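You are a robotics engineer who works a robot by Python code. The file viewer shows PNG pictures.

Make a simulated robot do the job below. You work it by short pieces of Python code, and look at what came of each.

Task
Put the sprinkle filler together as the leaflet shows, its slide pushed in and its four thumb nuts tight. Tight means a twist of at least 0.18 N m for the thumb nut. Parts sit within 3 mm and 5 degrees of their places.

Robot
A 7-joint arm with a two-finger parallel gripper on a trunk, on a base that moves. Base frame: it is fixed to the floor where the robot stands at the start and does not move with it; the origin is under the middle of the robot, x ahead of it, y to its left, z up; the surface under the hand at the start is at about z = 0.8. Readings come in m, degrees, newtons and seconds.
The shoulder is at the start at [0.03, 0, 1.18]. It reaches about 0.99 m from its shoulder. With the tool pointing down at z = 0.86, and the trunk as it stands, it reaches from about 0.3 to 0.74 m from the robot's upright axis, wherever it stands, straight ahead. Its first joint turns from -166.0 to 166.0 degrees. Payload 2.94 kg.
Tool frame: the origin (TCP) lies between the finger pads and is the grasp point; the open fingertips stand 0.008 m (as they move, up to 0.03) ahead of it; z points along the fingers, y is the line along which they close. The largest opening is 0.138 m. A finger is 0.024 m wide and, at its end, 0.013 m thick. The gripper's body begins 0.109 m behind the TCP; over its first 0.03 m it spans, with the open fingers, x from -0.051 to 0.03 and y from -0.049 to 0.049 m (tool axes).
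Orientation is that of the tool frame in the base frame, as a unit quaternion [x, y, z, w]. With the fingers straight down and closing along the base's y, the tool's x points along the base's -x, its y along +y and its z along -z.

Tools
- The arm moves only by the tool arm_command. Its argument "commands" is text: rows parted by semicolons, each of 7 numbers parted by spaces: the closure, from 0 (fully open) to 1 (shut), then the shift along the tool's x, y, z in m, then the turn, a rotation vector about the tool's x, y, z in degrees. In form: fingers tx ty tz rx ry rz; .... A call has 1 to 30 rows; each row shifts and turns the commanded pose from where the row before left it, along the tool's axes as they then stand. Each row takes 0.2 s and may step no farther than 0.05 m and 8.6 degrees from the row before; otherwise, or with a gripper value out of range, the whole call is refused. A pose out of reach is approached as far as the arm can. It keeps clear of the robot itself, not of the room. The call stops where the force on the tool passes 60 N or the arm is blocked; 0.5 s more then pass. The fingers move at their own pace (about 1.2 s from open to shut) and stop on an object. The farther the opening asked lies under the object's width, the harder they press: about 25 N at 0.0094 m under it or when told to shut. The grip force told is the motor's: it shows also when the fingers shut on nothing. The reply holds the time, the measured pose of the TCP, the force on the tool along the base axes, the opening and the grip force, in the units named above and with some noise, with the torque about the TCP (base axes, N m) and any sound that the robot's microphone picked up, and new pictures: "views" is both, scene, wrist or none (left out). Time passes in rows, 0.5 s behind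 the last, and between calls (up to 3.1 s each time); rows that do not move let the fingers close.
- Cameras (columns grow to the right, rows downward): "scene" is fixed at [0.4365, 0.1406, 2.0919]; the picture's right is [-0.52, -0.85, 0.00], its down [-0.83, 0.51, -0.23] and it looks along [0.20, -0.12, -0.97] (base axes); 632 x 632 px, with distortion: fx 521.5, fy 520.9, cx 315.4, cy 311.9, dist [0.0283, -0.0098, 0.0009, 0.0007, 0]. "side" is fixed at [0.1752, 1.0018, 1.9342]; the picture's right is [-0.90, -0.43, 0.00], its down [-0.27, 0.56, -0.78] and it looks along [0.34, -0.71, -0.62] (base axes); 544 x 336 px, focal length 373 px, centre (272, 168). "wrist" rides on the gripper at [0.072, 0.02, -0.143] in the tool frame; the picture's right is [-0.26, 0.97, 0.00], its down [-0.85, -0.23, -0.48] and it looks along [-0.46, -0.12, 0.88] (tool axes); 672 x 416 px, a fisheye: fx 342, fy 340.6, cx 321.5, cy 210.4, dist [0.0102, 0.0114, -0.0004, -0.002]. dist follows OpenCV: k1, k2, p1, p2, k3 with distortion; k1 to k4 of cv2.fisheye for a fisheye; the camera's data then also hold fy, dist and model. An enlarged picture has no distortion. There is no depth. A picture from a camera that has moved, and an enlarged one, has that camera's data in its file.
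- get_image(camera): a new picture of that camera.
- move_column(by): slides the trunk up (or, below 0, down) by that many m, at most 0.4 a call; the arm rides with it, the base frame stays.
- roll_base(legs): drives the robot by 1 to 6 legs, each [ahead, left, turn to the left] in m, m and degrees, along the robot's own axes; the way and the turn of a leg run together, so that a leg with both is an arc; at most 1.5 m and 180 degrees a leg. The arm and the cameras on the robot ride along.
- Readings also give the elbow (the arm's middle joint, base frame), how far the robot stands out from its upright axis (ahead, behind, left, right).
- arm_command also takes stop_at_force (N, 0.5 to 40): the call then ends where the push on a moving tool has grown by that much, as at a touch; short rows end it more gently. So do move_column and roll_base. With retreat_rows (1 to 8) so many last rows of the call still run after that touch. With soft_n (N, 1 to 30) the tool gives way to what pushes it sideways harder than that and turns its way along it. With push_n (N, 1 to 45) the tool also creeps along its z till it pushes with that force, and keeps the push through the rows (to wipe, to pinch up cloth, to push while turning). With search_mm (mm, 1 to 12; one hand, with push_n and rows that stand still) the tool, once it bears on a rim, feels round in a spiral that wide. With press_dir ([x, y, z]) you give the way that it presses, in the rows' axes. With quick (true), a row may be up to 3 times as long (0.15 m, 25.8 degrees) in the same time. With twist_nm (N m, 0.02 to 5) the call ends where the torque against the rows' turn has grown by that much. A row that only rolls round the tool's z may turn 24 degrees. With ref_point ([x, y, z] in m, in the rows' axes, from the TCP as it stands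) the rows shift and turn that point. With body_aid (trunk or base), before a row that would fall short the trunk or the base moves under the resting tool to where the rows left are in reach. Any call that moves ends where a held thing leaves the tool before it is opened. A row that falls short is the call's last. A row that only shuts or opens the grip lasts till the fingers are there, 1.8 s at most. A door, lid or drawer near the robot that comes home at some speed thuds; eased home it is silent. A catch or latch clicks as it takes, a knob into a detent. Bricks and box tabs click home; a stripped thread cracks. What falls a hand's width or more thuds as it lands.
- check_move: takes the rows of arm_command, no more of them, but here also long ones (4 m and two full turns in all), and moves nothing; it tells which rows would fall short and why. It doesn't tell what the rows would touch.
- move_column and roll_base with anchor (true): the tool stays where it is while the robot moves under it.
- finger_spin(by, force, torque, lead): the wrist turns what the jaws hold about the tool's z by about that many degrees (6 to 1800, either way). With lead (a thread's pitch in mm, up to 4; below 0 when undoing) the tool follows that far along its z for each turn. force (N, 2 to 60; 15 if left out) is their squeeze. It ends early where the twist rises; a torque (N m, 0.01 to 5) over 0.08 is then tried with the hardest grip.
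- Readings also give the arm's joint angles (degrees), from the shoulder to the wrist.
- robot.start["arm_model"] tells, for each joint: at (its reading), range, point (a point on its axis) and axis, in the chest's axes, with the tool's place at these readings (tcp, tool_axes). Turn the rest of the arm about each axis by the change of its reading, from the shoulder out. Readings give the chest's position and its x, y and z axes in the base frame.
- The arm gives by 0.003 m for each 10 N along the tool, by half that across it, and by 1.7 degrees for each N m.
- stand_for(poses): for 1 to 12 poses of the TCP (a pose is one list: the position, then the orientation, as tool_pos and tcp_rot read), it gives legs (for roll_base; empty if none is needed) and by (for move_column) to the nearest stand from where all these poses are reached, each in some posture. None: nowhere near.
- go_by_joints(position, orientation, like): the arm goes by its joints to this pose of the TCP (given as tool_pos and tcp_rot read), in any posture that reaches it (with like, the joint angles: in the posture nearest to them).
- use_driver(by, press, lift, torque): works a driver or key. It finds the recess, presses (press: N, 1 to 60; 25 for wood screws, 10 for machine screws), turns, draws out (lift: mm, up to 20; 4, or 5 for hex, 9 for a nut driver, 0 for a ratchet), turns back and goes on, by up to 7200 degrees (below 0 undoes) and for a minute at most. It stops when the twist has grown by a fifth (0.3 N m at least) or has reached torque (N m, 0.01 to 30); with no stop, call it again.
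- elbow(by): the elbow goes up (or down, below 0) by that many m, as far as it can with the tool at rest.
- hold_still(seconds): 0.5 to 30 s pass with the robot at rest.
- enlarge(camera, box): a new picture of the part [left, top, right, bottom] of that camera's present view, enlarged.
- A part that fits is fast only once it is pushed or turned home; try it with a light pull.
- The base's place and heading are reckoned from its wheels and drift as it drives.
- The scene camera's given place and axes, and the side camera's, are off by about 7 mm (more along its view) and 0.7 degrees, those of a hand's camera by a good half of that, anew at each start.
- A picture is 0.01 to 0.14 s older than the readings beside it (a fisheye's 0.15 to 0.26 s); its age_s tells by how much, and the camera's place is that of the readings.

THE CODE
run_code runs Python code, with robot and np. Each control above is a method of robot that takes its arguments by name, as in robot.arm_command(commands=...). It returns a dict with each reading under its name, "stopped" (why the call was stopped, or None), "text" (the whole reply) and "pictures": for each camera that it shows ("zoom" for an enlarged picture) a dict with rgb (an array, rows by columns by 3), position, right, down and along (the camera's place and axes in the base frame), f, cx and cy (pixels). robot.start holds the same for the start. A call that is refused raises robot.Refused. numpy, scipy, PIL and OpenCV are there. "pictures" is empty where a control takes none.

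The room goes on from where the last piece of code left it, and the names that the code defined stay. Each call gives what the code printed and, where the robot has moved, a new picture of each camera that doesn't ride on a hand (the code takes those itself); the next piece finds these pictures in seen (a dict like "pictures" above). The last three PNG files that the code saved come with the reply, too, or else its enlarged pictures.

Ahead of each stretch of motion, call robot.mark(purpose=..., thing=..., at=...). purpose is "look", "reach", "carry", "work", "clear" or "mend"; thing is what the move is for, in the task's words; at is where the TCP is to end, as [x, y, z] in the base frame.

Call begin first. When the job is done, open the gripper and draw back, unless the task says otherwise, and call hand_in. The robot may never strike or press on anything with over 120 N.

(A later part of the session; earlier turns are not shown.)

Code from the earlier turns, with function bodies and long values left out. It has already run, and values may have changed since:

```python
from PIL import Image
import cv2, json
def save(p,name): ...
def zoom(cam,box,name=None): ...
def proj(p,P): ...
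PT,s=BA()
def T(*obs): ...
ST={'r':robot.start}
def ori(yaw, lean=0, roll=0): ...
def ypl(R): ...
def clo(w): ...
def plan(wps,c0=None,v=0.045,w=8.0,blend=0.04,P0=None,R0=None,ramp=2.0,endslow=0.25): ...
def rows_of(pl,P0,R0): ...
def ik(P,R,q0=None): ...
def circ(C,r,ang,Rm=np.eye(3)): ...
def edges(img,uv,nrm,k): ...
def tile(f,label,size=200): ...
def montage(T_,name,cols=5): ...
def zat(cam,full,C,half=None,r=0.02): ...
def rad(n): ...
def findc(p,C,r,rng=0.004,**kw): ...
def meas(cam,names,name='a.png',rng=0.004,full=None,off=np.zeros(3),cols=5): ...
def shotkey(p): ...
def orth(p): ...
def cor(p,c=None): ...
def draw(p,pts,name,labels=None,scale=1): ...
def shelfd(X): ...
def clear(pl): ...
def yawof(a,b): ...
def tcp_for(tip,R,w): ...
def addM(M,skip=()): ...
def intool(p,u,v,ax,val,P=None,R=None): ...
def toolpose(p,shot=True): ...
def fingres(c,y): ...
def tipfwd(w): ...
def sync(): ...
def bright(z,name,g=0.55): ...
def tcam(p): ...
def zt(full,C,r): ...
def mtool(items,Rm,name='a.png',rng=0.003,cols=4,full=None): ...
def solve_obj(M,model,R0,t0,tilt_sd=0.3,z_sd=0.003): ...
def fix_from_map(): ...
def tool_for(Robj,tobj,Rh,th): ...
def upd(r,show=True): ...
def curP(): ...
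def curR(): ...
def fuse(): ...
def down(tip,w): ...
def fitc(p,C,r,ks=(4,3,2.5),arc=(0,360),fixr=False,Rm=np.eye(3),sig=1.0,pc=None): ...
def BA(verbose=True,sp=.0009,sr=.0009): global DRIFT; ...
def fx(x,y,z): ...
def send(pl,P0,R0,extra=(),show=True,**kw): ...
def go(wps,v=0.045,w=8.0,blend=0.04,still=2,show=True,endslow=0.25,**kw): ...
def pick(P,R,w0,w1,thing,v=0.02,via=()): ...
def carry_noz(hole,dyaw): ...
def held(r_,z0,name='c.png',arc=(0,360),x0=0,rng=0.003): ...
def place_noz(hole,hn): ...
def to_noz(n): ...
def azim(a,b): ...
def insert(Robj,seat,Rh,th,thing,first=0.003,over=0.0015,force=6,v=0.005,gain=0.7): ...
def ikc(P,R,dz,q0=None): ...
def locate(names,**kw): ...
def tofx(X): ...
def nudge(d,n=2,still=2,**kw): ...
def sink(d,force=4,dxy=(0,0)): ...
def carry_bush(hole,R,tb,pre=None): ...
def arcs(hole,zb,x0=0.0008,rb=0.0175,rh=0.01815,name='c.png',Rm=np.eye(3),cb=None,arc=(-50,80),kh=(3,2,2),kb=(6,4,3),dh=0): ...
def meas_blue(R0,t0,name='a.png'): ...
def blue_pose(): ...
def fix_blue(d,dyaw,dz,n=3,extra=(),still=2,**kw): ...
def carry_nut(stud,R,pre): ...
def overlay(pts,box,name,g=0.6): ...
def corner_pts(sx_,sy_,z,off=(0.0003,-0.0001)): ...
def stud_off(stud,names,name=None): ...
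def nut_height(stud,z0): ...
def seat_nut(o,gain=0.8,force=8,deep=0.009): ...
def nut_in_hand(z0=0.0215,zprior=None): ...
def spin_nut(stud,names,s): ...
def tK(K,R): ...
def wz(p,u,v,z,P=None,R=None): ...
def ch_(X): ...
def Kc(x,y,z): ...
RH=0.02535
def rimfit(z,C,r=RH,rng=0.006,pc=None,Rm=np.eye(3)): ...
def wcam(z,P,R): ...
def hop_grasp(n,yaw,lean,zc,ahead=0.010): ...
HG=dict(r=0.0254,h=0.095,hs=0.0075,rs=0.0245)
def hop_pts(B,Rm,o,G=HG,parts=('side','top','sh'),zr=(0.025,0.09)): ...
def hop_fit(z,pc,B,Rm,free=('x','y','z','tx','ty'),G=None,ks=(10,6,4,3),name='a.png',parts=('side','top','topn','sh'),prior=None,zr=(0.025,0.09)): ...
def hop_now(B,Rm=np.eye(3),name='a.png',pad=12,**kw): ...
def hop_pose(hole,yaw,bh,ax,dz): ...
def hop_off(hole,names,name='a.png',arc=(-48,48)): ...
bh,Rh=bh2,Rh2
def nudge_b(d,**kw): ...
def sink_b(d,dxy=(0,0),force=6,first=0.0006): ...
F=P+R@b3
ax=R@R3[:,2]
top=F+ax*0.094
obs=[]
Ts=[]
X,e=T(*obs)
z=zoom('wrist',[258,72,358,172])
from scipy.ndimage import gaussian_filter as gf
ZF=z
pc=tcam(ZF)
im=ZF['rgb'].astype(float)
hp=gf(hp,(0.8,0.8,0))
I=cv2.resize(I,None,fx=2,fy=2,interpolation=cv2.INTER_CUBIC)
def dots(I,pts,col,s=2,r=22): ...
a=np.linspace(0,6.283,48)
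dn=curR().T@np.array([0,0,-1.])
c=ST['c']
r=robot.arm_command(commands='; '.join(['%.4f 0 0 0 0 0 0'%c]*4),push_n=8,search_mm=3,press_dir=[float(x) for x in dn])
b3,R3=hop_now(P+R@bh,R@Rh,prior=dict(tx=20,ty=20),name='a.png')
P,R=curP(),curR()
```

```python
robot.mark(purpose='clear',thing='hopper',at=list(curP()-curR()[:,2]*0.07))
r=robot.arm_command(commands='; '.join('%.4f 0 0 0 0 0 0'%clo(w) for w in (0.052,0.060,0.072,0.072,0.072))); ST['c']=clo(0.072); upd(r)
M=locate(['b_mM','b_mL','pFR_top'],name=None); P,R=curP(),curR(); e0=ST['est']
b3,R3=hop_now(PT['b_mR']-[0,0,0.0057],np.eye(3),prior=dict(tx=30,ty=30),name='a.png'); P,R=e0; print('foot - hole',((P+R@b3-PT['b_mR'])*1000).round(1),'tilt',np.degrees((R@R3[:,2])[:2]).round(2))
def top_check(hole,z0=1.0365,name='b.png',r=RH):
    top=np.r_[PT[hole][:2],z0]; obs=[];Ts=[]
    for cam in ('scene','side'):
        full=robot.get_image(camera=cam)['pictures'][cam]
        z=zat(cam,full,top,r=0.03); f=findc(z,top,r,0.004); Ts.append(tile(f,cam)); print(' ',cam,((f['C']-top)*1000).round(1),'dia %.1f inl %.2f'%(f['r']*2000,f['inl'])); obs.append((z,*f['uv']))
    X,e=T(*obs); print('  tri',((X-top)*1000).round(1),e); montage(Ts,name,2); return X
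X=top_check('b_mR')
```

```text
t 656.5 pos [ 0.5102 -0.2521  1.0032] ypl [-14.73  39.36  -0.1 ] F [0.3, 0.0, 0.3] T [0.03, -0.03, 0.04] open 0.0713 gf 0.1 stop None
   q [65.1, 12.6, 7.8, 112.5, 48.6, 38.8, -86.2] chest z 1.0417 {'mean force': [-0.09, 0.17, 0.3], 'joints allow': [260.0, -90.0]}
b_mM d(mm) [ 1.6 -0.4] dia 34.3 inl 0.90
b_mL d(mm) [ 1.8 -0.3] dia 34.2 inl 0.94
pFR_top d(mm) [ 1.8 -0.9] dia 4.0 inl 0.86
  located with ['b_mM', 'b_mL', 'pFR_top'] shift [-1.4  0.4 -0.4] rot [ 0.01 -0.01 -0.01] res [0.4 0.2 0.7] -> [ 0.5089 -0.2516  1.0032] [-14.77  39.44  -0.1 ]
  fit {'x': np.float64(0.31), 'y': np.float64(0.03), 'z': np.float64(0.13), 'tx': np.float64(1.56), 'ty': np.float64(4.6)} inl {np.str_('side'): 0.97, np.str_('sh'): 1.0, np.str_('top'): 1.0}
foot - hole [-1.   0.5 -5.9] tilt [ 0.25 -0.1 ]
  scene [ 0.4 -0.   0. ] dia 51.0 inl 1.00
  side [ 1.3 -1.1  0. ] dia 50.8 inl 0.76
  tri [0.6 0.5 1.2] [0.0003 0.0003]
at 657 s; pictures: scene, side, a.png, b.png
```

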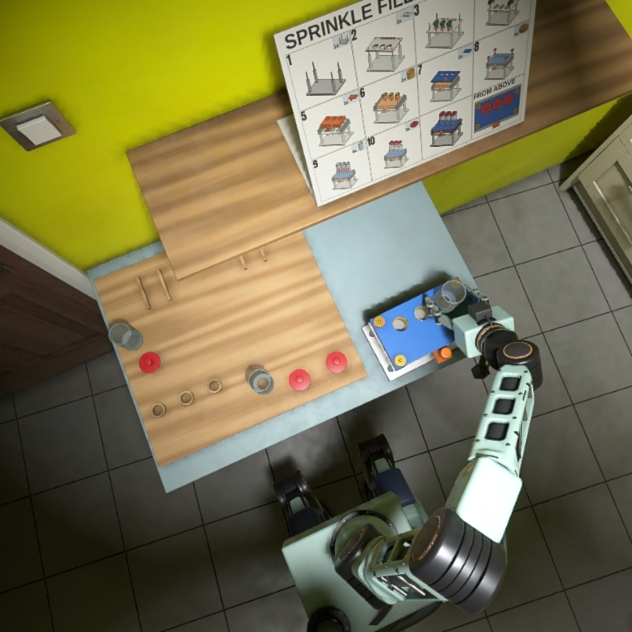

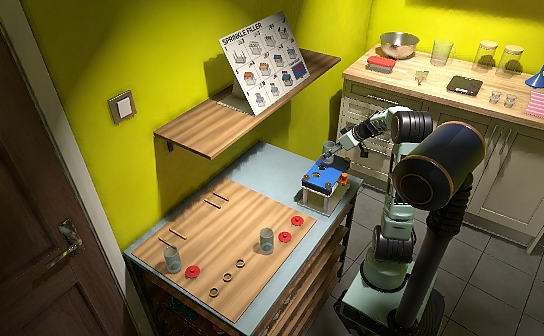

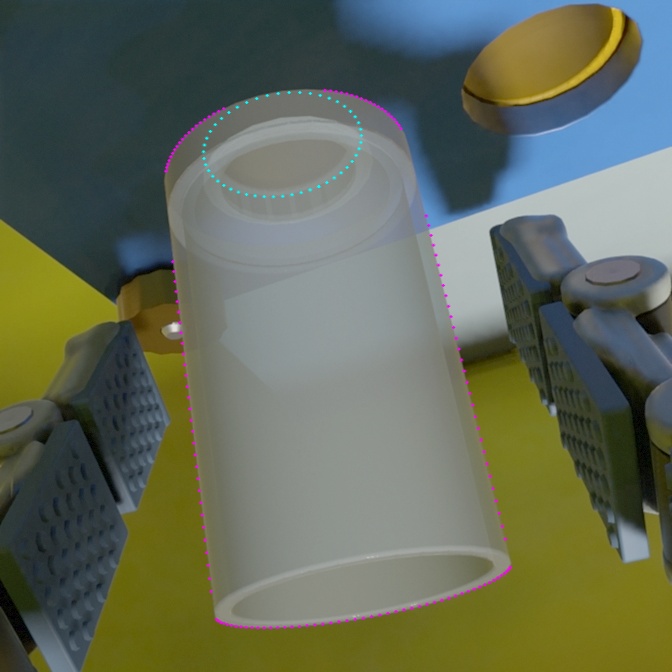

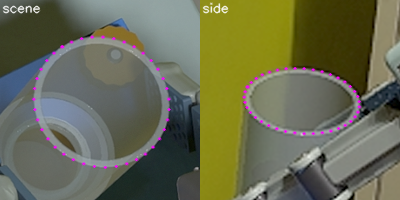

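```python
P,R=e0; z=ST['z']
b,r_,g=hop_fit(z,tcam(z),R.T@(PT['b_mR']-[0,0,0.007]-P),R.T,free=('x','y','z','tx','ty','r','rs','h'),prior=dict(x=0.3,y=0.3,z=0.05,tx=2,ty=2),parts=('side','top','sh'),name=None); print(g)
HG.update(r=0.02558,rs=0.02528,h=0.0947,hs=0.007)
b,r_,g=hop_fit(z,tcam(z),R.T@(PT['b_mR']-[0,0,0.007]-P),R.T,parts=('side','top','sh'),name=None); print(((P+R@b-PT['b_mR'])*1000).round(2))
P0=curP(); R0=ST['Rc']
for yaw,lean in ((10,25),(0,25),(0,30)):
    Pg,Rg=hop_grasp('h1',yaw,lean,0.865,ahead=0.012); uu=Rg[:,2]
    wps=[(P0-R0[:,2]*0.085,R0,clo(0.075)),(np.array([0.53,-0.06,1.075]),ori(-10,24),clo(0.08)),(np.array([0.74,0.33,0.99]),ori(yaw,lean-4),clo(0.085)),(Pg-uu*0.075,Rg,clo(0.085))]
    pl,_,_=plan(wps,R0=R0); o=clear(pl+[(Pg,Rg,0)]); print('q6',np.round([a[2][5] for a in o]),'q5',np.round([a[2][4] for a in o]))
```

```text
fit {'x': np.float64(0.59), 'y': np.float64(-0.2), 'z': np.float64(0.0), 'tx': np.float64(0.0), 'ty': np.float64(-0.07), 'r': np.float64(0.18), 'rs': np.float64(0.42), 'h': np.float64(0.75)} inl {np.str_('side'): 0.98, np.str_('sh'): 1.0, np.str_('top'): 1.0}
{'r': np.float64(0.025575690976105656), 'h': np.float64(0.09474586637770961), 'hs': 0.007, 'rs': np.float64(0.02551731911066795)}
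  fit {'x': np.float64(0.12), 'y': np.float64(-0.01), 'z': np.float64(0.12), 'tx': np.float64(1.53), 'ty': np.float64(3.77)} inl {np.str_('side'): 0.98, np.str_('sh'): 1.0, np.str_('top'): 1.0}
[ 0.12 -0.01 -6.88]
min shelf clearance [0.251 0.269 0.28  0.267 0.25  0.232 0.214 0.201 0.184 0.166 0.15  0.134
 0.119 0.105 0.093 0.08  0.086 0.1   0.122 0.13  0.133 0.132] ik err 0.0 q end [-29.  46.  -0.  74.  -7.  35.  15.]
q6 [42. 46. 49. 49. 49. 50. 51. 50. 47. 45. 44. 43. 42. 41. 41. 42. 43. 42.
 40. 40. 40. 35.] q5 [49. 46. 43. 36. 29. 23. 16. 14. 11.  9.  6.  4.  2. -0. -1. -3. -3. -4.
 -6. -7. -7. -7.]
min shelf clearance [0.251 0.269 0.28  0.267 0.249 0.232 0.214 0.199 0.184 0.168 0.152 0.137
 0.123 0.11  0.099 0.087 0.093 0.108 0.131 0.15  0.158 0.15 ] ik err 0.0 q end [-30.  47.  -0.  73. -15.  38.  32.]
q6 [42. 46. 49. 49. 49. 50. 51. 49. 47. 45. 43. 42. 42. 42. 42. 43. 44. 43.
 43. 43. 43. 38.] q5 [ 49.  46.  43.  36.  29.  22.  16.  13.  10.   7.   4.   0.  -3.  -5.
  -7.  -8.  -9. -11. -13. -14. -14. -15.]
min shelf clearance [0.251 0.269 0.28  0.267 0.25  0.232 0.214 0.201 0.187 0.172 0.157 0.143
 0.129 0.117 0.106 0.098 0.101 0.116 0.136 0.153 0.161 0.161] ik err 0.0 q end [-31.  44.  -0.  79. -22.  30.  39.]
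q6 [42. 46. 49. 49. 49. 50. 51. 49. 46. 43. 41. 39. 38. 37. 36. 36. 37. 36.
 35. 34. 34. 30.] q5 [ 49.  46.  43.  36.  29.  23.  16.  14.  11.   8.   4.   1.  -3.  -6.
  -9. -11. -13. -16. -19. -21. -21. -22.]
at 657 s; pictures: none, as the robot has not moved
```

```python
Pg,Rg=hop_grasp('h1',0,30,0.865,ahead=0.012); uu=Rg[:,2]
P0=curP(); R0=ST['Rc']
wps=[(P0-R0[:,2]*0.09,R0,clo(0.075)),(np.array([0.53,-0.06,1.075]),ori(-10,30),clo(0.08)),(np.array([0.75,0.37,0.985]),ori(0,30),clo(0.085)),(Pg-uu*0.06,Rg,clo(0.085)),(Pg-uu*0.035,Rg,clo(0.075))]
pl,_,_=plan(wps,R0=R0,blend=0.03); o=clear(pl); print('q6',np.round([a[2][5] for a in o]))
print(np.round([p+r_[:,2]*0.028 for p,r_,_ in pl],3))
robot.mark(purpose='reach',thing='hopper',at=list(Pg))
r=go(wps,blend=0.03)
b,r_=hop_now(np.r_[PT['h1'][:2],0.8078],prior=dict(tx=8,ty=8))
P,R=curP(),curR(); print('foot',P+R@b,'axis',R@r_[:,2],'grip point in tool',b+r_[:,2]*0.057)
```

```text
min shelf clearance [0.251 0.27  0.286 0.274 0.259 0.244 0.228 0.214 0.201 0.186 0.172 0.157
 0.144 0.131 0.12  0.112 0.119 0.135 0.144 0.159 0.165 0.164] ik err 0.0 q end [-32.  40.  -0.  82. -22.  32.  39.]
q6 [42. 46. 50. 49. 48. 47. 46. 43. 40. 37. 34. 32. 31. 31. 31. 31. 32. 33.
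 33. 33. 33. 32.]
[[ 0.516 -0.254  0.996]
 [ 0.495 -0.248  1.023]
 [ 0.479 -0.231  1.048]
 [ 0.492 -0.192  1.051]
 [ 0.509 -0.15   1.051]
 [ 0.525 -0.109  1.051]
 [ 0.542 -0.067  1.05 ]
 [ 0.562 -0.027  1.043]
 [ 0.582  0.012  1.035]
 [ 0.602  0.052  1.027]
 [ 0.622  0.091  1.019]
 [ 0.642  0.13   1.011]
 [ 0.662  0.17   1.002]
 [ 0.682  0.209  0.994]
 [ 0.702  0.249  0.986]
 [ 0.722  0.288  0.978]
 [ 0.742  0.327  0.97 ]
 [ 0.764  0.364  0.959]
 [ 0.795  0.384  0.937]
 [ 0.828  0.399  0.911]
 [ 0.845  0.404  0.891]
 [ 0.851  0.404  0.881]]
t 662.6 pos [0.8367 0.4041 0.9075] ypl [ 0.19 30.16  0.19] F [0.8, -0.8, -0.2] T [0.03, 0.0, 0.01] open 0.0753 gf 0.0 stop None
   q [108.4, -64.2, 105.6, 82.6, 70.8, 50.2, -17.4] chest z 1.0422 {'mean force': [0.15, -0.01, -0.33], 'joints allow': [190.0, -180.0]}
  fit {'x': np.float64(0.1), 'y': np.float64(-0.92), 'z': np.float64(-0.22), 'tx': np.float64(10.0), 'ty': np.float64(15.5)} inl {np.str_('side'): 0.98, np.str_('sh'): 1.0, np.str_('top'): 0.86}
foot [0.8605 0.4027 0.8076] axis [ 0.0155 -0.01    0.9998] grip point in tool [ 0.0007 -0.0026  0.0498]
at 663 s; pictures: scene, side, a.png
```

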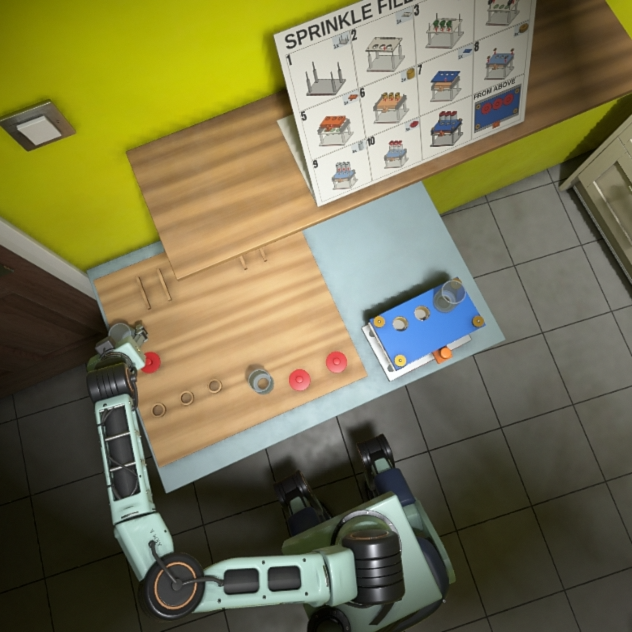

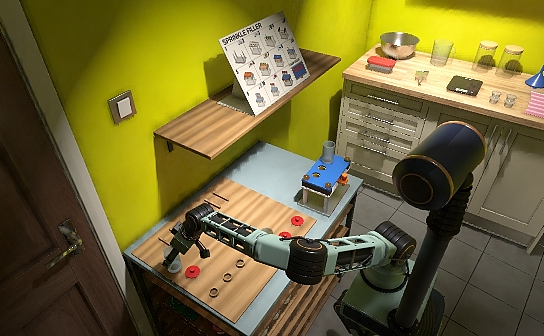

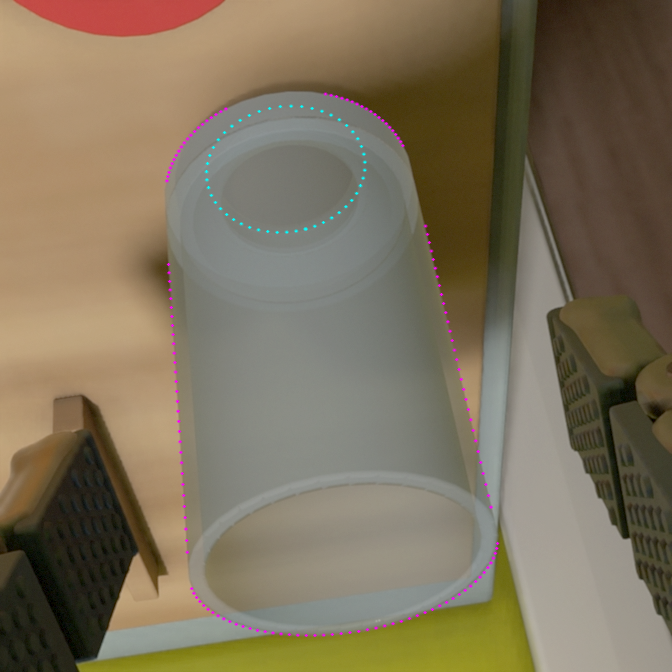

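```python
print(ST['r']['elbow'])
for i in range(2):
    b,r_=hop_now(np.r_[PT['h1'][:2],0.8078],prior=dict(tx=1.5,ty=1.5),parts=('side','sh'),ks=(6,4,3))
    P,R=curP(),curR(); print('foot',P+R@b,'axis',R@r_[:,2],'grip point in tool',b+r_[:,2]*0.057, P, ypl(R))
```

```text
[0.3544, 0.4505, 1.1925]
  fit {'x': np.float64(1.12), 'y': np.float64(-1.11), 'z': np.float64(-1.23), 'tx': np.float64(7.11), 'ty': np.float64(0.14)} inl {np.str_('side'): 0.98, np.str_('sh'): 0.97}
foot [0.8615 0.4025 0.8066] axis [ 0.0001 -0.0071  1.    ] grip point in tool [ 0.001  -0.0026  0.0507] [0.8369 0.4045 0.9079] [ 0.129  30.1927  0.1914]
  fit {'x': np.float64(1.12), 'y': np.float64(-1.12), 'z': np.float64(-1.23), 'tx': np.float64(7.01), 'ty': np.float64(0.14)} inl {np.str_('side'): 0.98, np.str_('sh'): 0.95}
foot [0.8615 0.4025 0.8066] axis [ 0.0001 -0.007   1.    ] grip point in tool [ 0.001  -0.0026  0.0507] [0.8369 0.4045 0.9079] [ 0.129  30.1927  0.1914]
at 663 s; pictures: a.png
```

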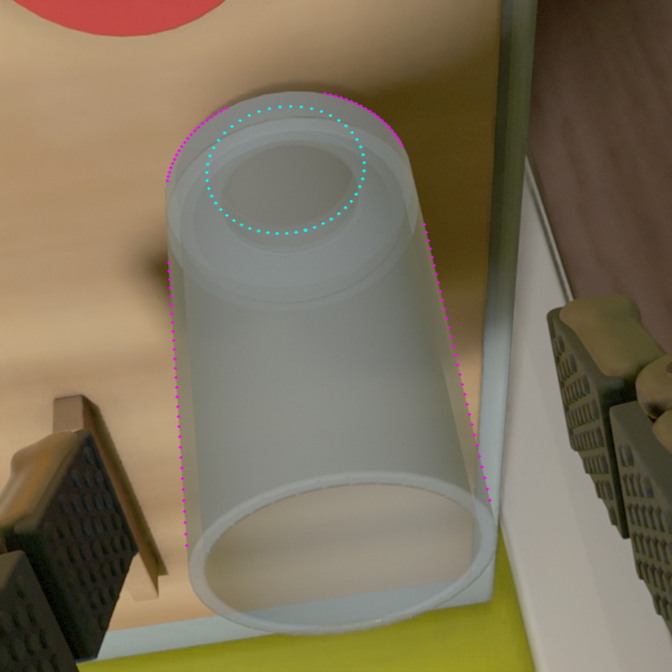

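```python
P,R=curP(),curR(); gp=b+r_[:,2]*0.057
Pg=P+R@(gp-[0,0,0.012]); Rg=ST['Rc']
r=go([(Pg,Rg,clo(0.064))],v=0.025)
def hop_close(foot,zg=0.057):
    b,r_=hop_now(foot,prior=dict(tx=5,ty=5),ks=(8,5,3),name=None); gp=b+r_[:,2]*zg; print('grip point in tool',gp)
    dy=float(np.clip(gp[1]*0.8,-0.003,0.003))
    r=robot.arm_command(commands='%.4f 0 %.5f 0 0 0 0; %.4f 0 0 0 0 0 0; %.4f 0 0 0 0 0 0; %.4f 0 0 0 0 0 0'%(clo(0.058),dy,clo(0.050),clo(0.040),clo(0.040))); ST['c']=clo(0.040); upd(r)
    bh,Rh=hop_now(foot,prior=dict(tx=20,ty=20),ks=(8,5,3))
    P,R=curP(),curR(); print('foot',P+R@bh,'axis',R@Rh[:,2],'in tool',bh+Rh[:,2]*zg, bh, Rh[:,2], 'vertical in tool',R[2]); return bh,Rh,R[2].copy()
bh,Rh,vt=hop_close(np.array([0.8608,0.4028,0.8075]))
```

```text
t 664.3 pos [0.8534 0.4012 0.8749] ypl [ 0.19 30.16  0.19] F [0.6, -0.5, -0.2] T [-0.01, -0.01, 0.0] open 0.0645 gf 0.1 stop None
   q [112.0, -67.5, 108.5, 79.4, 72.9, 48.3, -17.7] chest z 1.0422 {'mean force': [-0.25, -0.23, 0.21], 'joints allow': [190.0, -180.0]}
  fit {'x': np.float64(-1.14), 'y': np.float64(-0.22), 'z': np.float64(1.05), 'tx': np.float64(3.1), 'ty': np.float64(13.1)} inl {np.str_('side'): 0.97, np.str_('sh'): 1.0, np.str_('top'): 1.0}
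grip point in tool [-0.0004  0.0005  0.0114]
t 665.9 pos [0.8534 0.4012 0.875 ] ypl [ 0.19 30.16  0.19] F [-0.2, 0.0, 0.0] T [0.02, -0.04, -0.01] open 0.0507 gf 22.4 stop None
   q [112.0, -67.4, 108.5, 79.4, 72.9, 48.3, -17.7] chest z 1.0422 {'mean force': [0.21, 0.33, 0.13], 'joints allow': [190.0, -180.0]}
  fit {'x': np.float64(-1.12), 'y': np.float64(-0.82), 'z': np.float64(1.11), 'tx': np.float64(3.02), 'ty': np.float64(9.76)} inl {np.str_('side'): 0.93, np.str_('sh'): 1.0, np.str_('top'): 0.98}
foot [0.8597 0.402  0.8086] axis [ 0.0098 -0.003   0.9999] in tool [-0.0003 -0.      0.0113] [ 0.0289 -0.0001  0.0603] [-0.5113  0.0008 -0.8594] vertical in tool [-0.5029  0.0039 -0.8644]
at 666 s; pictures: scene, side, a.png
```

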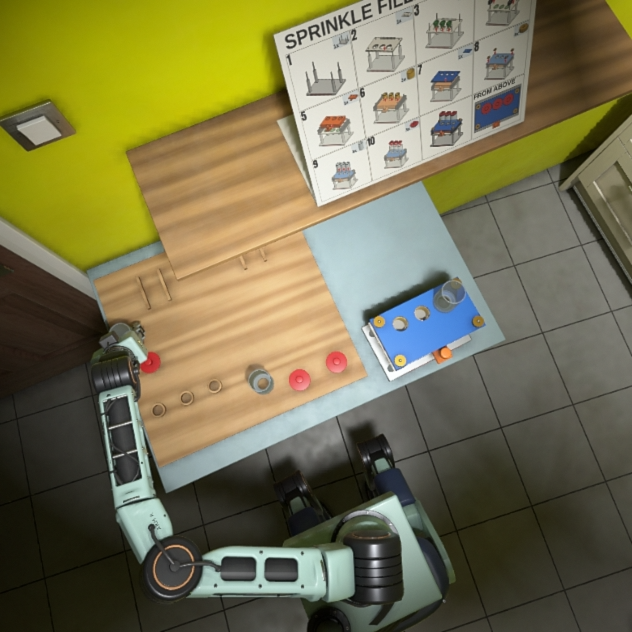

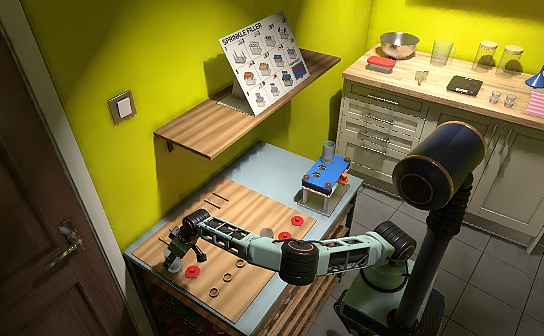

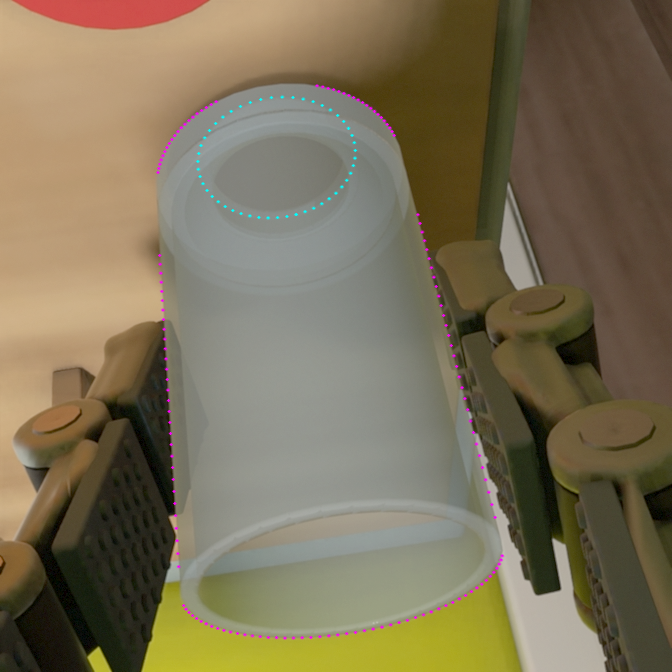

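```python
c=ST['c']; P0=curP()
ax=(Rh[:,2]+vt*2); ax/=np.linalg.norm(ax)
Ph,Rp=hop_pose('b_mL',-6,bh,ax,0.0075); print(Ph,ypl(Rp))
wps=[(P0+[0,0,0.05],ST['Rc'],c),(np.array([0.72,0.27,1.02]),ori(-2,30),c),(Ph+[0.03,0.10,0.04],Rp,c),(Ph+[0,0,0.026],Rp,c),(Ph,Rp,c)]
pl,Pq,Rq=plan(wps,R0=ST['Rc'],v=0.045,blend=0.03); print(np.round([p+r_@bh for p,r_,_ in pl],3))
ck=robot.check_move(commands='; '.join(rows_of(pl,Pq,Rq))); print(ck['text'])
```

```text
[ 0.5251 -0.1442  1.0226] [-6.     30.3768  0.    ]
[[ 0.86   0.402  0.826]
 [ 0.855  0.397  0.857]
 [ 0.83   0.373  0.88 ]
 [ 0.802  0.345  0.899]
 [ 0.774  0.318  0.919]
 [ 0.746  0.29   0.939]
 [ 0.72   0.259  0.954]
 [ 0.7    0.221  0.96 ]
 [ 0.679  0.182  0.965]
 [ 0.659  0.144  0.97 ]
 [ 0.639  0.105  0.976]
 [ 0.619  0.066  0.981]
 [ 0.599  0.028  0.986]
 [ 0.578 -0.011  0.991]
 [ 0.56  -0.05   0.994]
 [ 0.547 -0.091  0.989]
 [ 0.534 -0.133  0.984]
 [ 0.531 -0.145  0.967]
 [ 0.531 -0.145  0.956]]
every row is in reach
at 666 s; pictures: scene, side
```

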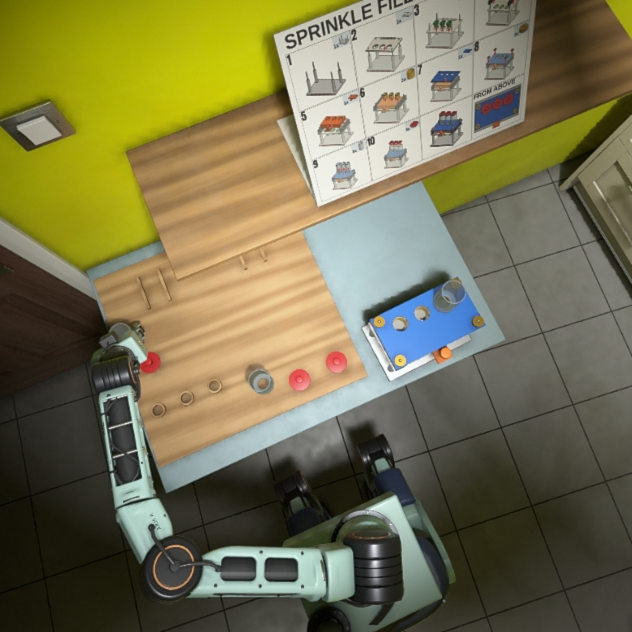

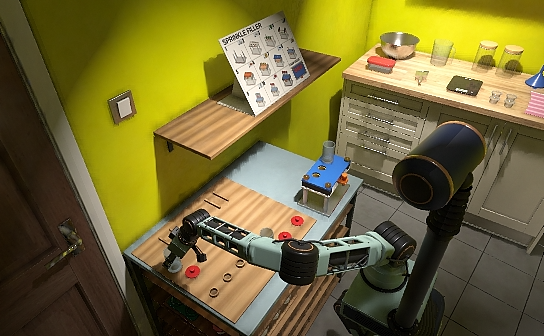

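```python
robot.mark(purpose='carry',thing='hopper',at=list(Ph-[0,0,0.0145]))
r=go(wps,v=0.045,blend=0.03)
P,R=curP(),curR()
bh2,Rh2=hop_now(P+R@bh,R@Rh,prior=dict(tx=20,ty=20),ks=(8,5,3),name=None); print(bh2,Rh2[:,2])
save(robot.get_image(camera='wrist')['pictures']['wrist'],'c.png')
bh,Rh=bh2,Rh2
d1,d2=hop_off('b_mL',['b_mM','pFL_top','pBL_top','pFR_top'])
```

```text
t 670.2 pos [ 0.5257 -0.1433  1.0197] ypl [-6.05 30.41 -0.02] F [0.2, -0.1, -0.5] T [0.01, -0.03, 0.01] open 0.0507 gf 22.6 stop None
   q [107.6, 5.7, 63.9, 117.6, 25.8, 41.4, -64.0] chest z 1.0413 {'mean force': [0.1, 0.16, -1.0], 'joints allow': [240.0, -180.0]}
  fit {'x': np.float64(-0.07), 'y': np.float64(0.31), 'z': np.float64(0.11), 'tx': np.float64(-1.53), 'ty': np.float64(-0.8)} inl {np.str_('side'): 0.93, np.str_('sh'): 1.0, np.str_('top'): 1.0}
[ 0.029  -0.0002  0.0602] [-0.5106  0.0024 -0.8598]
b_mM d(mm) [ 1.3 -0.3] dia 34.4 inl 0.85
pBL_top d(mm) [ 1.7 -0.2] dia 4.0 inl 0.86
pFR_top d(mm) [ 1.1 -1.2] dia 4.1 inl 0.97
  located with ['b_mM', 'pBL_top', 'pFR_top'] shift [-0.8  0.1 -0.7] rot [ 0.01 -0.   -0.  ] res [0.7 0.4 0.4] -> [ 0.525  -0.1429  1.019 ] [-6.01 30.41 -0.01]
  hole - foot: by map [ 0.2 -1.3 -4. ] by arc [ 0.4 -1.6 -4. ] inl 0.40 axis tilt deg [0.3  0.11]
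at 670 s; pictures: scene, side, c.png, a.png, b.png
```

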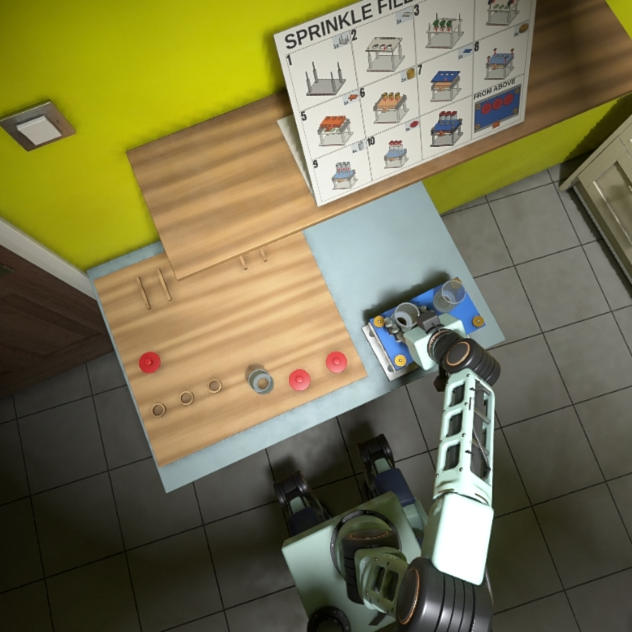

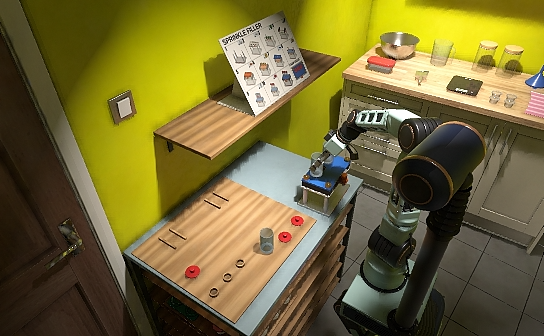

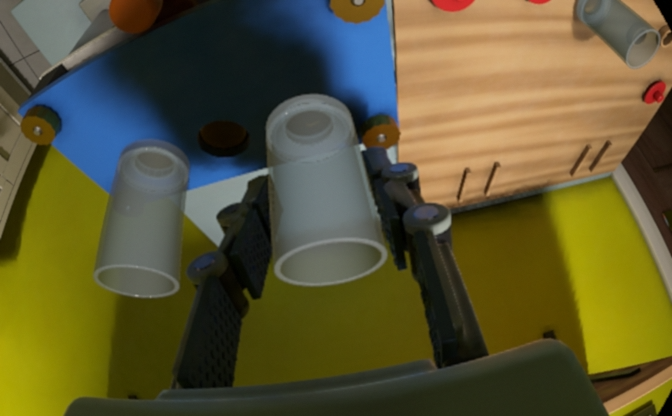

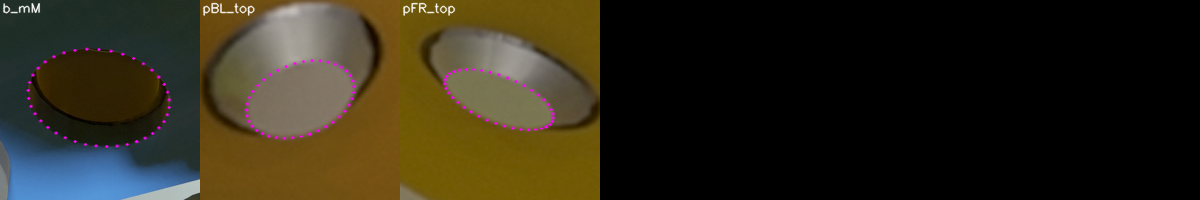

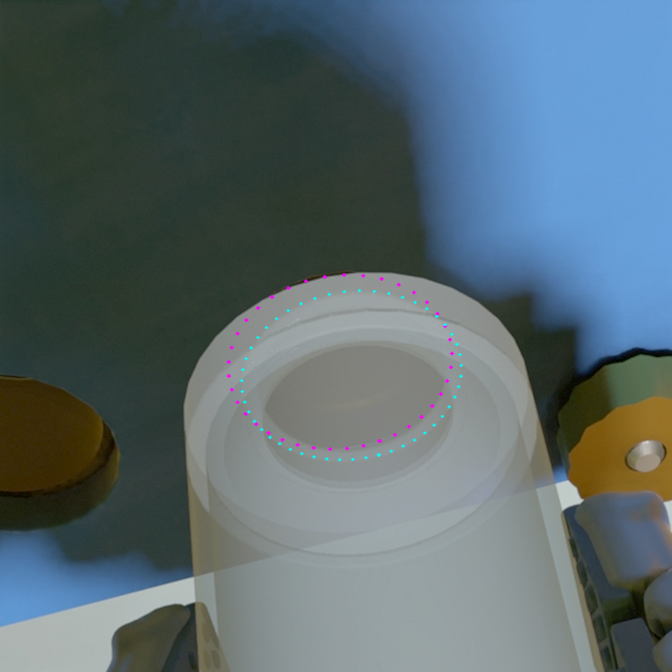

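```python
def foot_view(hole,name='a.png'):
    P,R=curP(),curR(); full=robot.get_image(camera='wrist')['pictures']['wrist']; z=zt(full,bh,0.012); pc=tcam(z)
    im=z['rgb'].astype(float); hp=gf(im-gf(im,(12,12,0)),(0.8,0.8,0)); I=np.clip(128+hp*11,0,255).astype(np.uint8); I=cv2.resize(I,None,fx=2,fy=2,interpolation=cv2.INTER_CUBIC)
    a=np.linspace(0,6.283,48); q=proj(pc,circ(R.T@(PT[hole]-P),rad(hole),a,R.T)); dots(I,q,(255,0,255)); dots(I,proj(pc,circ(bh,0.0166,a,Rh)),(0,160,0))
    lo=np.maximum((q.min(0)*2-110).astype(int),0); hi=(q.max(0)*2+110).astype(int); Image.fromarray(I[lo[1]:hi[1],lo[0]:hi[0]]).save(name)
nudge_b([0.0,-0.0008,-0.0022])
M=locate(['b_mM','pBL_top','pFR_top'],name=None); P,R=curP(),curR(); print('foot - hole',((P+R@bh-PT['b_mL'])*1000).round(1)); foot_view('b_mL')
```

```text
t 671.1 pos [ 0.5242 -0.1436  1.0157] ypl [-6.05 30.41 -0.02] F [0.3, 0.3, -0.2] T [0.01, 0.0, 0.0] open 0.0507 gf 22.4 stop None
   q [107.3, 6.1, 63.7, 117.6, 25.4, 41.1, -63.9] chest z 1.0413 {'mean force': [-0.16, -0.18, -0.45], 'joints allow': [240.0, -180.0]}
b_mM d(mm) [-0.3  0.2] dia 34.2 inl 0.86
pBL_top d(mm) [ 0.2 -0.2] dia 4.0 inl 0.89
pFR_top d(mm) [-0.1  0.2] dia 4.0 inl 0.94
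  located with ['b_mM', 'pBL_top', 'pFR_top'] shift [-0.   0.1  0.1] rot [-0.02  0.01  0.02] res [0.6 0.8 0.2] -> [ 0.5246 -0.1434  1.0167] [-5.99 30.42 -0.05]
foot - hole [-0.6  0.7  1.7]
at 671 s; pictures: scene, side, a.png
```

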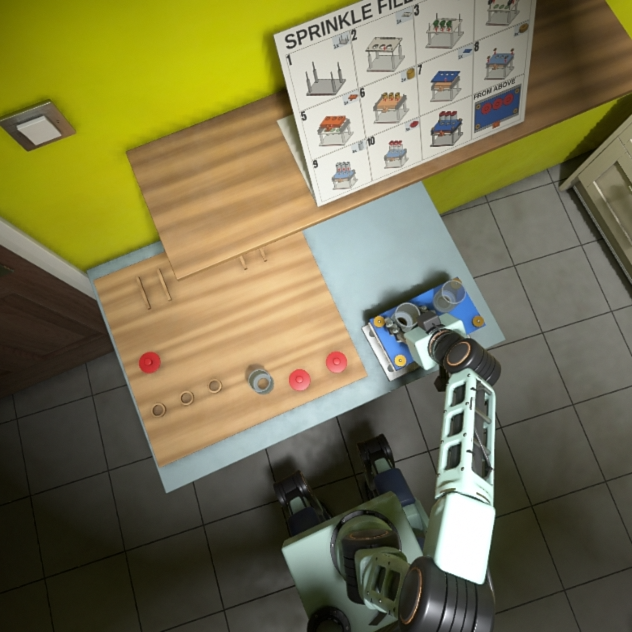

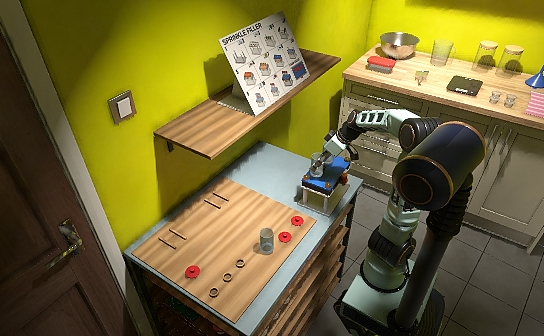

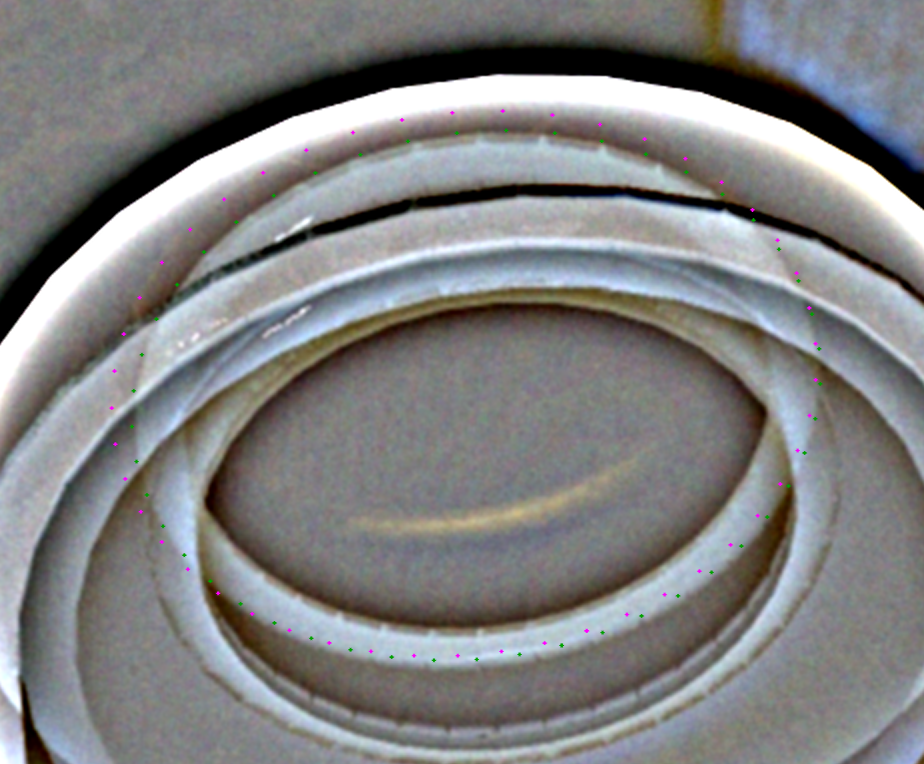

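```python
r=sink_b(0.0112,(0.0003,-0.0006),force=7)
M=locate(['b_mM','pBL_top','pFR_top'],name=None); P,R=curP(),curR(); e0=(P,R)
b3,R3=hop_now(P+R@bh,R@Rh,prior=dict(tx=20,ty=20),ks=(8,5,3),name='b.png'); ST['est']=e0; print('in hand moved',((b3-bh)*1000).round(1),'foot - hole',((P+R@b3-PT['b_mL'])*1000).round(1),'tilt',np.degrees((R@R3[:,2])[:2]).round(2)); foot_view('b_mL')
```

```text
t 672.9 pos [ 0.5242 -0.146   1.017 ] ypl [-6.05 30.41 -0.02] F [-0.1, 0.1, 0.7] T [-0.05, -0.02, -0.03] open 0.0507 gf 22.5 stop stopped in row 6: the force on the tool changed by as much as was asked; the commanded pose now lies on the row's line, as far along as the tool got
   q [106.8, 6.6, 63.3, 117.5, 24.8, 40.8, -63.6] chest z 1.0413 {'joints allow': [240.0, -180.0], 'stopped in r': "the force on the tool changed by as much as was asked; the commanded pose now lies on the row's line, as far along as the tool got"}
  sank mm -0.3 of 10.8
b_mM d(mm) [ 0.8 -1.3] dia 34.5 inl 0.82
pBL_top d(mm) [ 1.6 -0.8] dia 4.1 inl 0.88
pFR_top d(mm) [ 0.1 -2.5] dia 4.1 inl 0.94
  located with ['b_mM', 'pBL_top', 'pFR_top'] shift [ 0.2  0.7 -1.3] rot [-0.   -0.    0.02] res [0.5 0.7 0.4] -> [ 0.5248 -0.1449  1.0156] [-5.99 30.42 -0.02]
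  fit {'x': np.float64(-0.16), 'y': np.float64(-0.74), 'z': np.float64(1.35), 'tx': np.float64(-0.22), 'ty': np.float64(-0.73)} inl {np.str_('side'): 0.93, np.str_('sh'): 1.0, np.str_('top'): 1.0}
in hand moved [-0. -0. -0.] foot - hole [-0.5 -0.7  0.6] tilt [0.25 0.15]
at 673 s; pictures: scene, side, b.png, a.png
```

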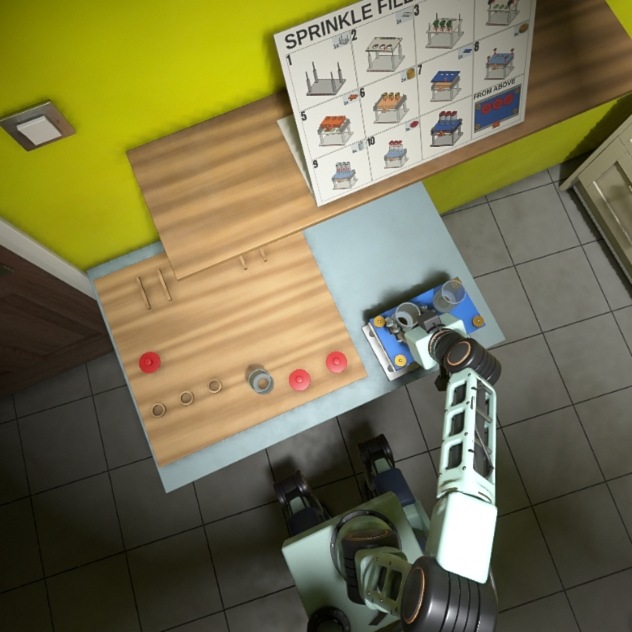

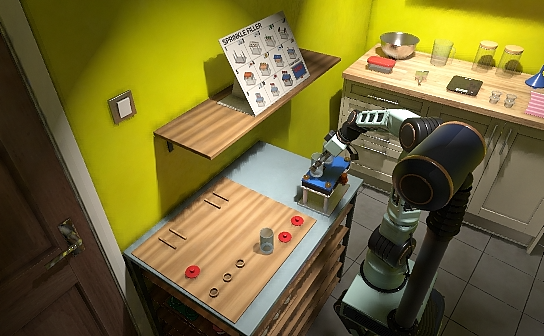

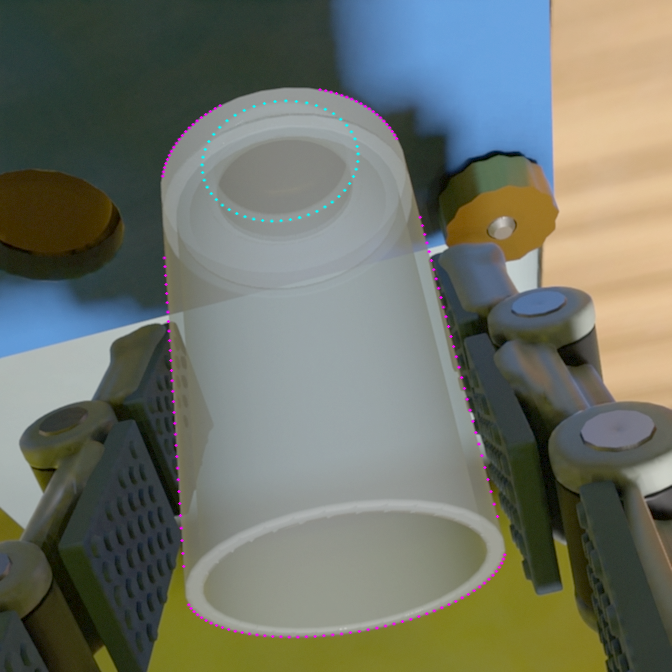

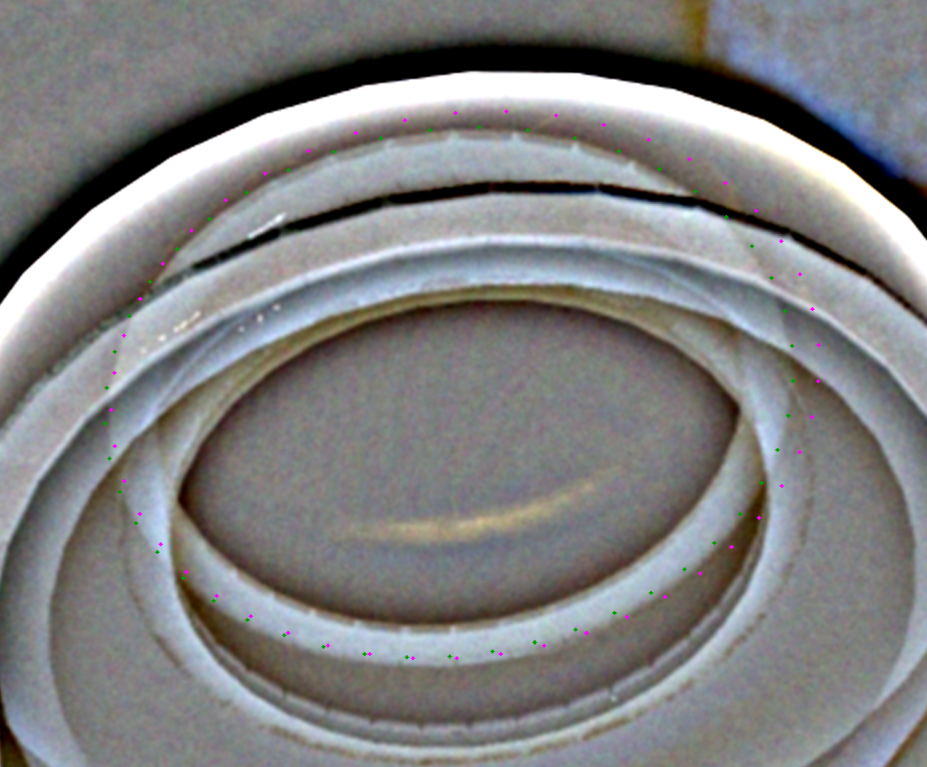

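```python
def slide_in(d,n=4,still=9,f=5):
    R=curR(); dn=R.T@np.array([0,0,-1.]); c=ST['c']; s=R.T@np.r_[d,0]/n; z0=curP()[2]
    r=robot.arm_command(commands='; '.join(['%.4f %.5f %.5f %.5f 0 0 0'%(c,*s)]*n+['%.4f 0 0 0 0 0 0'%c]*still),push_n=f,press_dir=[float(x) for x in dn]); upd(r); ST['Rc']=curR(); print('  sank mm',round((z0-curP()[2])*1000,1)); return r
r=slide_in((0.0002,0.0007))
M=locate(['b_mM','pBL_top','pFR_top'],name=None); P,R=curP(),curR(); e0=(P,R)
b3,R3=hop_now(P+R@bh,R@Rh,prior=dict(tx=20,ty=20),ks=(8,5,3),name='b.png'); ST['est']=e0; print('in hand moved',((b3-bh)*1000).round(1),'foot - hole',((P+R@b3-PT['b_mL'])*1000).round(1),'tilt',np.degrees((R@R3[:,2])[:2]).round(2))
```

```text
t 675.7 pos [ 0.5253 -0.1434  1.0071] ypl [-6.   30.65  0.22] F [0.0, 0.7, 5.3] T [0.09, 0.04, 0.0] open 0.0507 gf 22.1 stop None
   q [106.0, 7.7, 63.0, 118.4, 24.4, 39.2, -63.5] chest z 1.0415 {'mean force': [-0.08, -0.25, 1.72], 'joints allow': [240.0, -180.0]}
  sank mm 8.5
b_mM d(mm) [-0.7  0.7] dia 34.0 inl 0.89
pBL_top d(mm) [-4.   0.8] dia 3.3 inl 0.71
pFR_top d(mm) [-0.2  1.4] dia 4.0 inl 0.96
  located with ['b_mM', 'pFR_top'] shift [-0.  -0.3  0.7] rot [-0.01  0.   -0.  ] res [0.1 0.2] -> [ 0.5254 -0.1443  1.0079] [-6.07 30.61  0.17]
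  fit {'x': np.float64(-0.14), 'y': np.float64(0.28), 'z': np.float64(-0.7), 'tx': np.float64(0.29), 'ty': np.float64(2.93)} inl {np.str_('side'): 0.92, np.str_('sh'): 1.0, np.str_('top'): 1.0}
in hand moved [ 0.1  0.  -0.1] foot - hole [ 0.3  0.1 -7. ] tilt [ 0.26 -0.04]
at 676 s; pictures: scene, side, b.png
```

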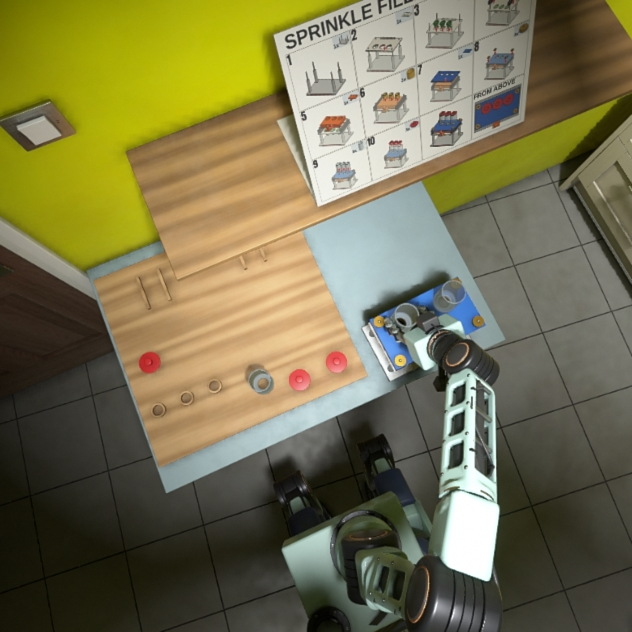

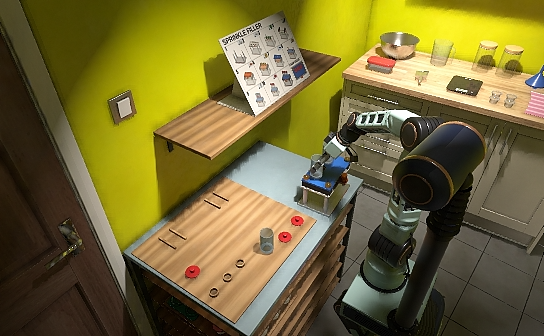

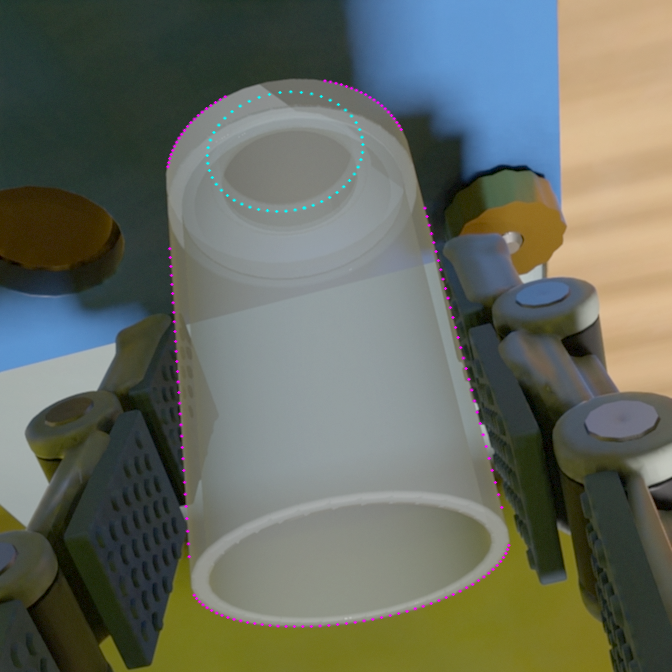

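```python
P0=curP(); R0=ST['Rc']
robot.mark(purpose='clear',thing='hopper',at=list(P0-R0[:,2]*0.085))
r=robot.arm_command(commands='; '.join('%.4f 0 0 0 0 0 0'%clo(w) for w in (0.054,0.066,0.072))); ST['c']=clo(0.072); upd(r)
P0=curP(); Rg=ori(-50); Pg=np.r_[PT['h2'][:2],0.9015]
wps=[(P0-R0[:,2]*0.09,R0,clo(0.074)),(np.array([0.52,0.0,1.075]),ori(-25,15),clo(0.08)),(Pg+[0,0,0.085],Rg,clo(0.082)),(Pg+[0,0,0.038],Rg,clo(0.076))]
pl,Pq,Rq=plan(wps,R0=R0,blend=0.03); print(np.round([p+r_[:,2]*0.028 for p,r_,_ in pl],3))
ck=robot.check_move(commands='; '.join(rows_of(pl,Pq,Rq))); print(ck['text'])
if 'every row' in ck['text']:
    robot.mark(purpose='reach',thing='hopper',at=list(Pg))
    r=go(wps,blend=0.03)
    b,r_=hop_now(np.r_[PT['h2'][:2],0.8078],prior=dict(tx=4,ty=4),ks=(10,6,4,3))
    P,R=curP(),curR(); print('foot',P+R@b,'axis',R@r_[:,2],'top in tool',b+r_[:,2]*0.0947)
    X=top_check('b_mL')
```

```text
t 677.5 pos [ 0.5253 -0.1435  1.0071] ypl [-5.84 30.66  0.06] F [-0.2, 0.0, 0.2] T [0.0, -0.01, 0.02] open 0.0716 gf 0.0 stop None
   q [106.1, 7.5, 63.0, 118.4, 24.5, 39.3, -63.6] chest z 1.0414 {'mean force': [0.12, 0.01, 0.16], 'joints allow': [240.0, -180.0]}
[[ 0.531 -0.144  0.997]
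 [ 0.514 -0.142  1.026]
 [ 0.499 -0.133  1.054]
 [ 0.504 -0.1    1.057]
 [ 0.513 -0.06   1.053]
 [ 0.522 -0.021  1.049]
 [ 0.534  0.016  1.038]
 [ 0.547  0.052  1.022]
 [ 0.56   0.088  1.005]
 [ 0.573  0.124  0.988]
 [ 0.587  0.16   0.971]
 [ 0.596  0.185  0.947]
 [ 0.597  0.187  0.922]
 [ 0.597  0.187  0.912]]
every row is in reach
t 681.2 pos [0.5962 0.1843 0.9359] ypl [-49.9    0.14  -0.31] F [1.4, -0.2, -0.4] T [0.01, 0.03, 0.01] open 0.076 gf 0.0 stop None
   q [108.8, -59.7, 83.5, 112.3, 59.2, 84.1, 0.2] chest z 1.0413 {'mean force': [-0.13, -0.09, -0.23], 'joints allow': [180.0, -210.0]}
  fit {'x': np.float64(0.39), 'y': np.float64(-1.26), 'z': np.float64(-1.05), 'tx': np.float64(3.63), 'ty': np.float64(1.5)} inl {np.str_('side'): 1.0, np.str_('sh'): 1.0, np.str_('top'): 0.96}
foot [0.5969 0.1855 0.8068] axis [ 0.0015 -0.0036  1.    ] top in tool [0.0003 0.0004 0.0349]
  scene [0.4 0.5 0. ] dia 51.0 inl 0.94
  side [ 2.4 -0.2  0. ] dia 48.3 inl 0.85
  tri [1.1 1.1 1.2] [0.0009 0.0009]
at 681 s; pictures: scene, side, a.png, b.png
```

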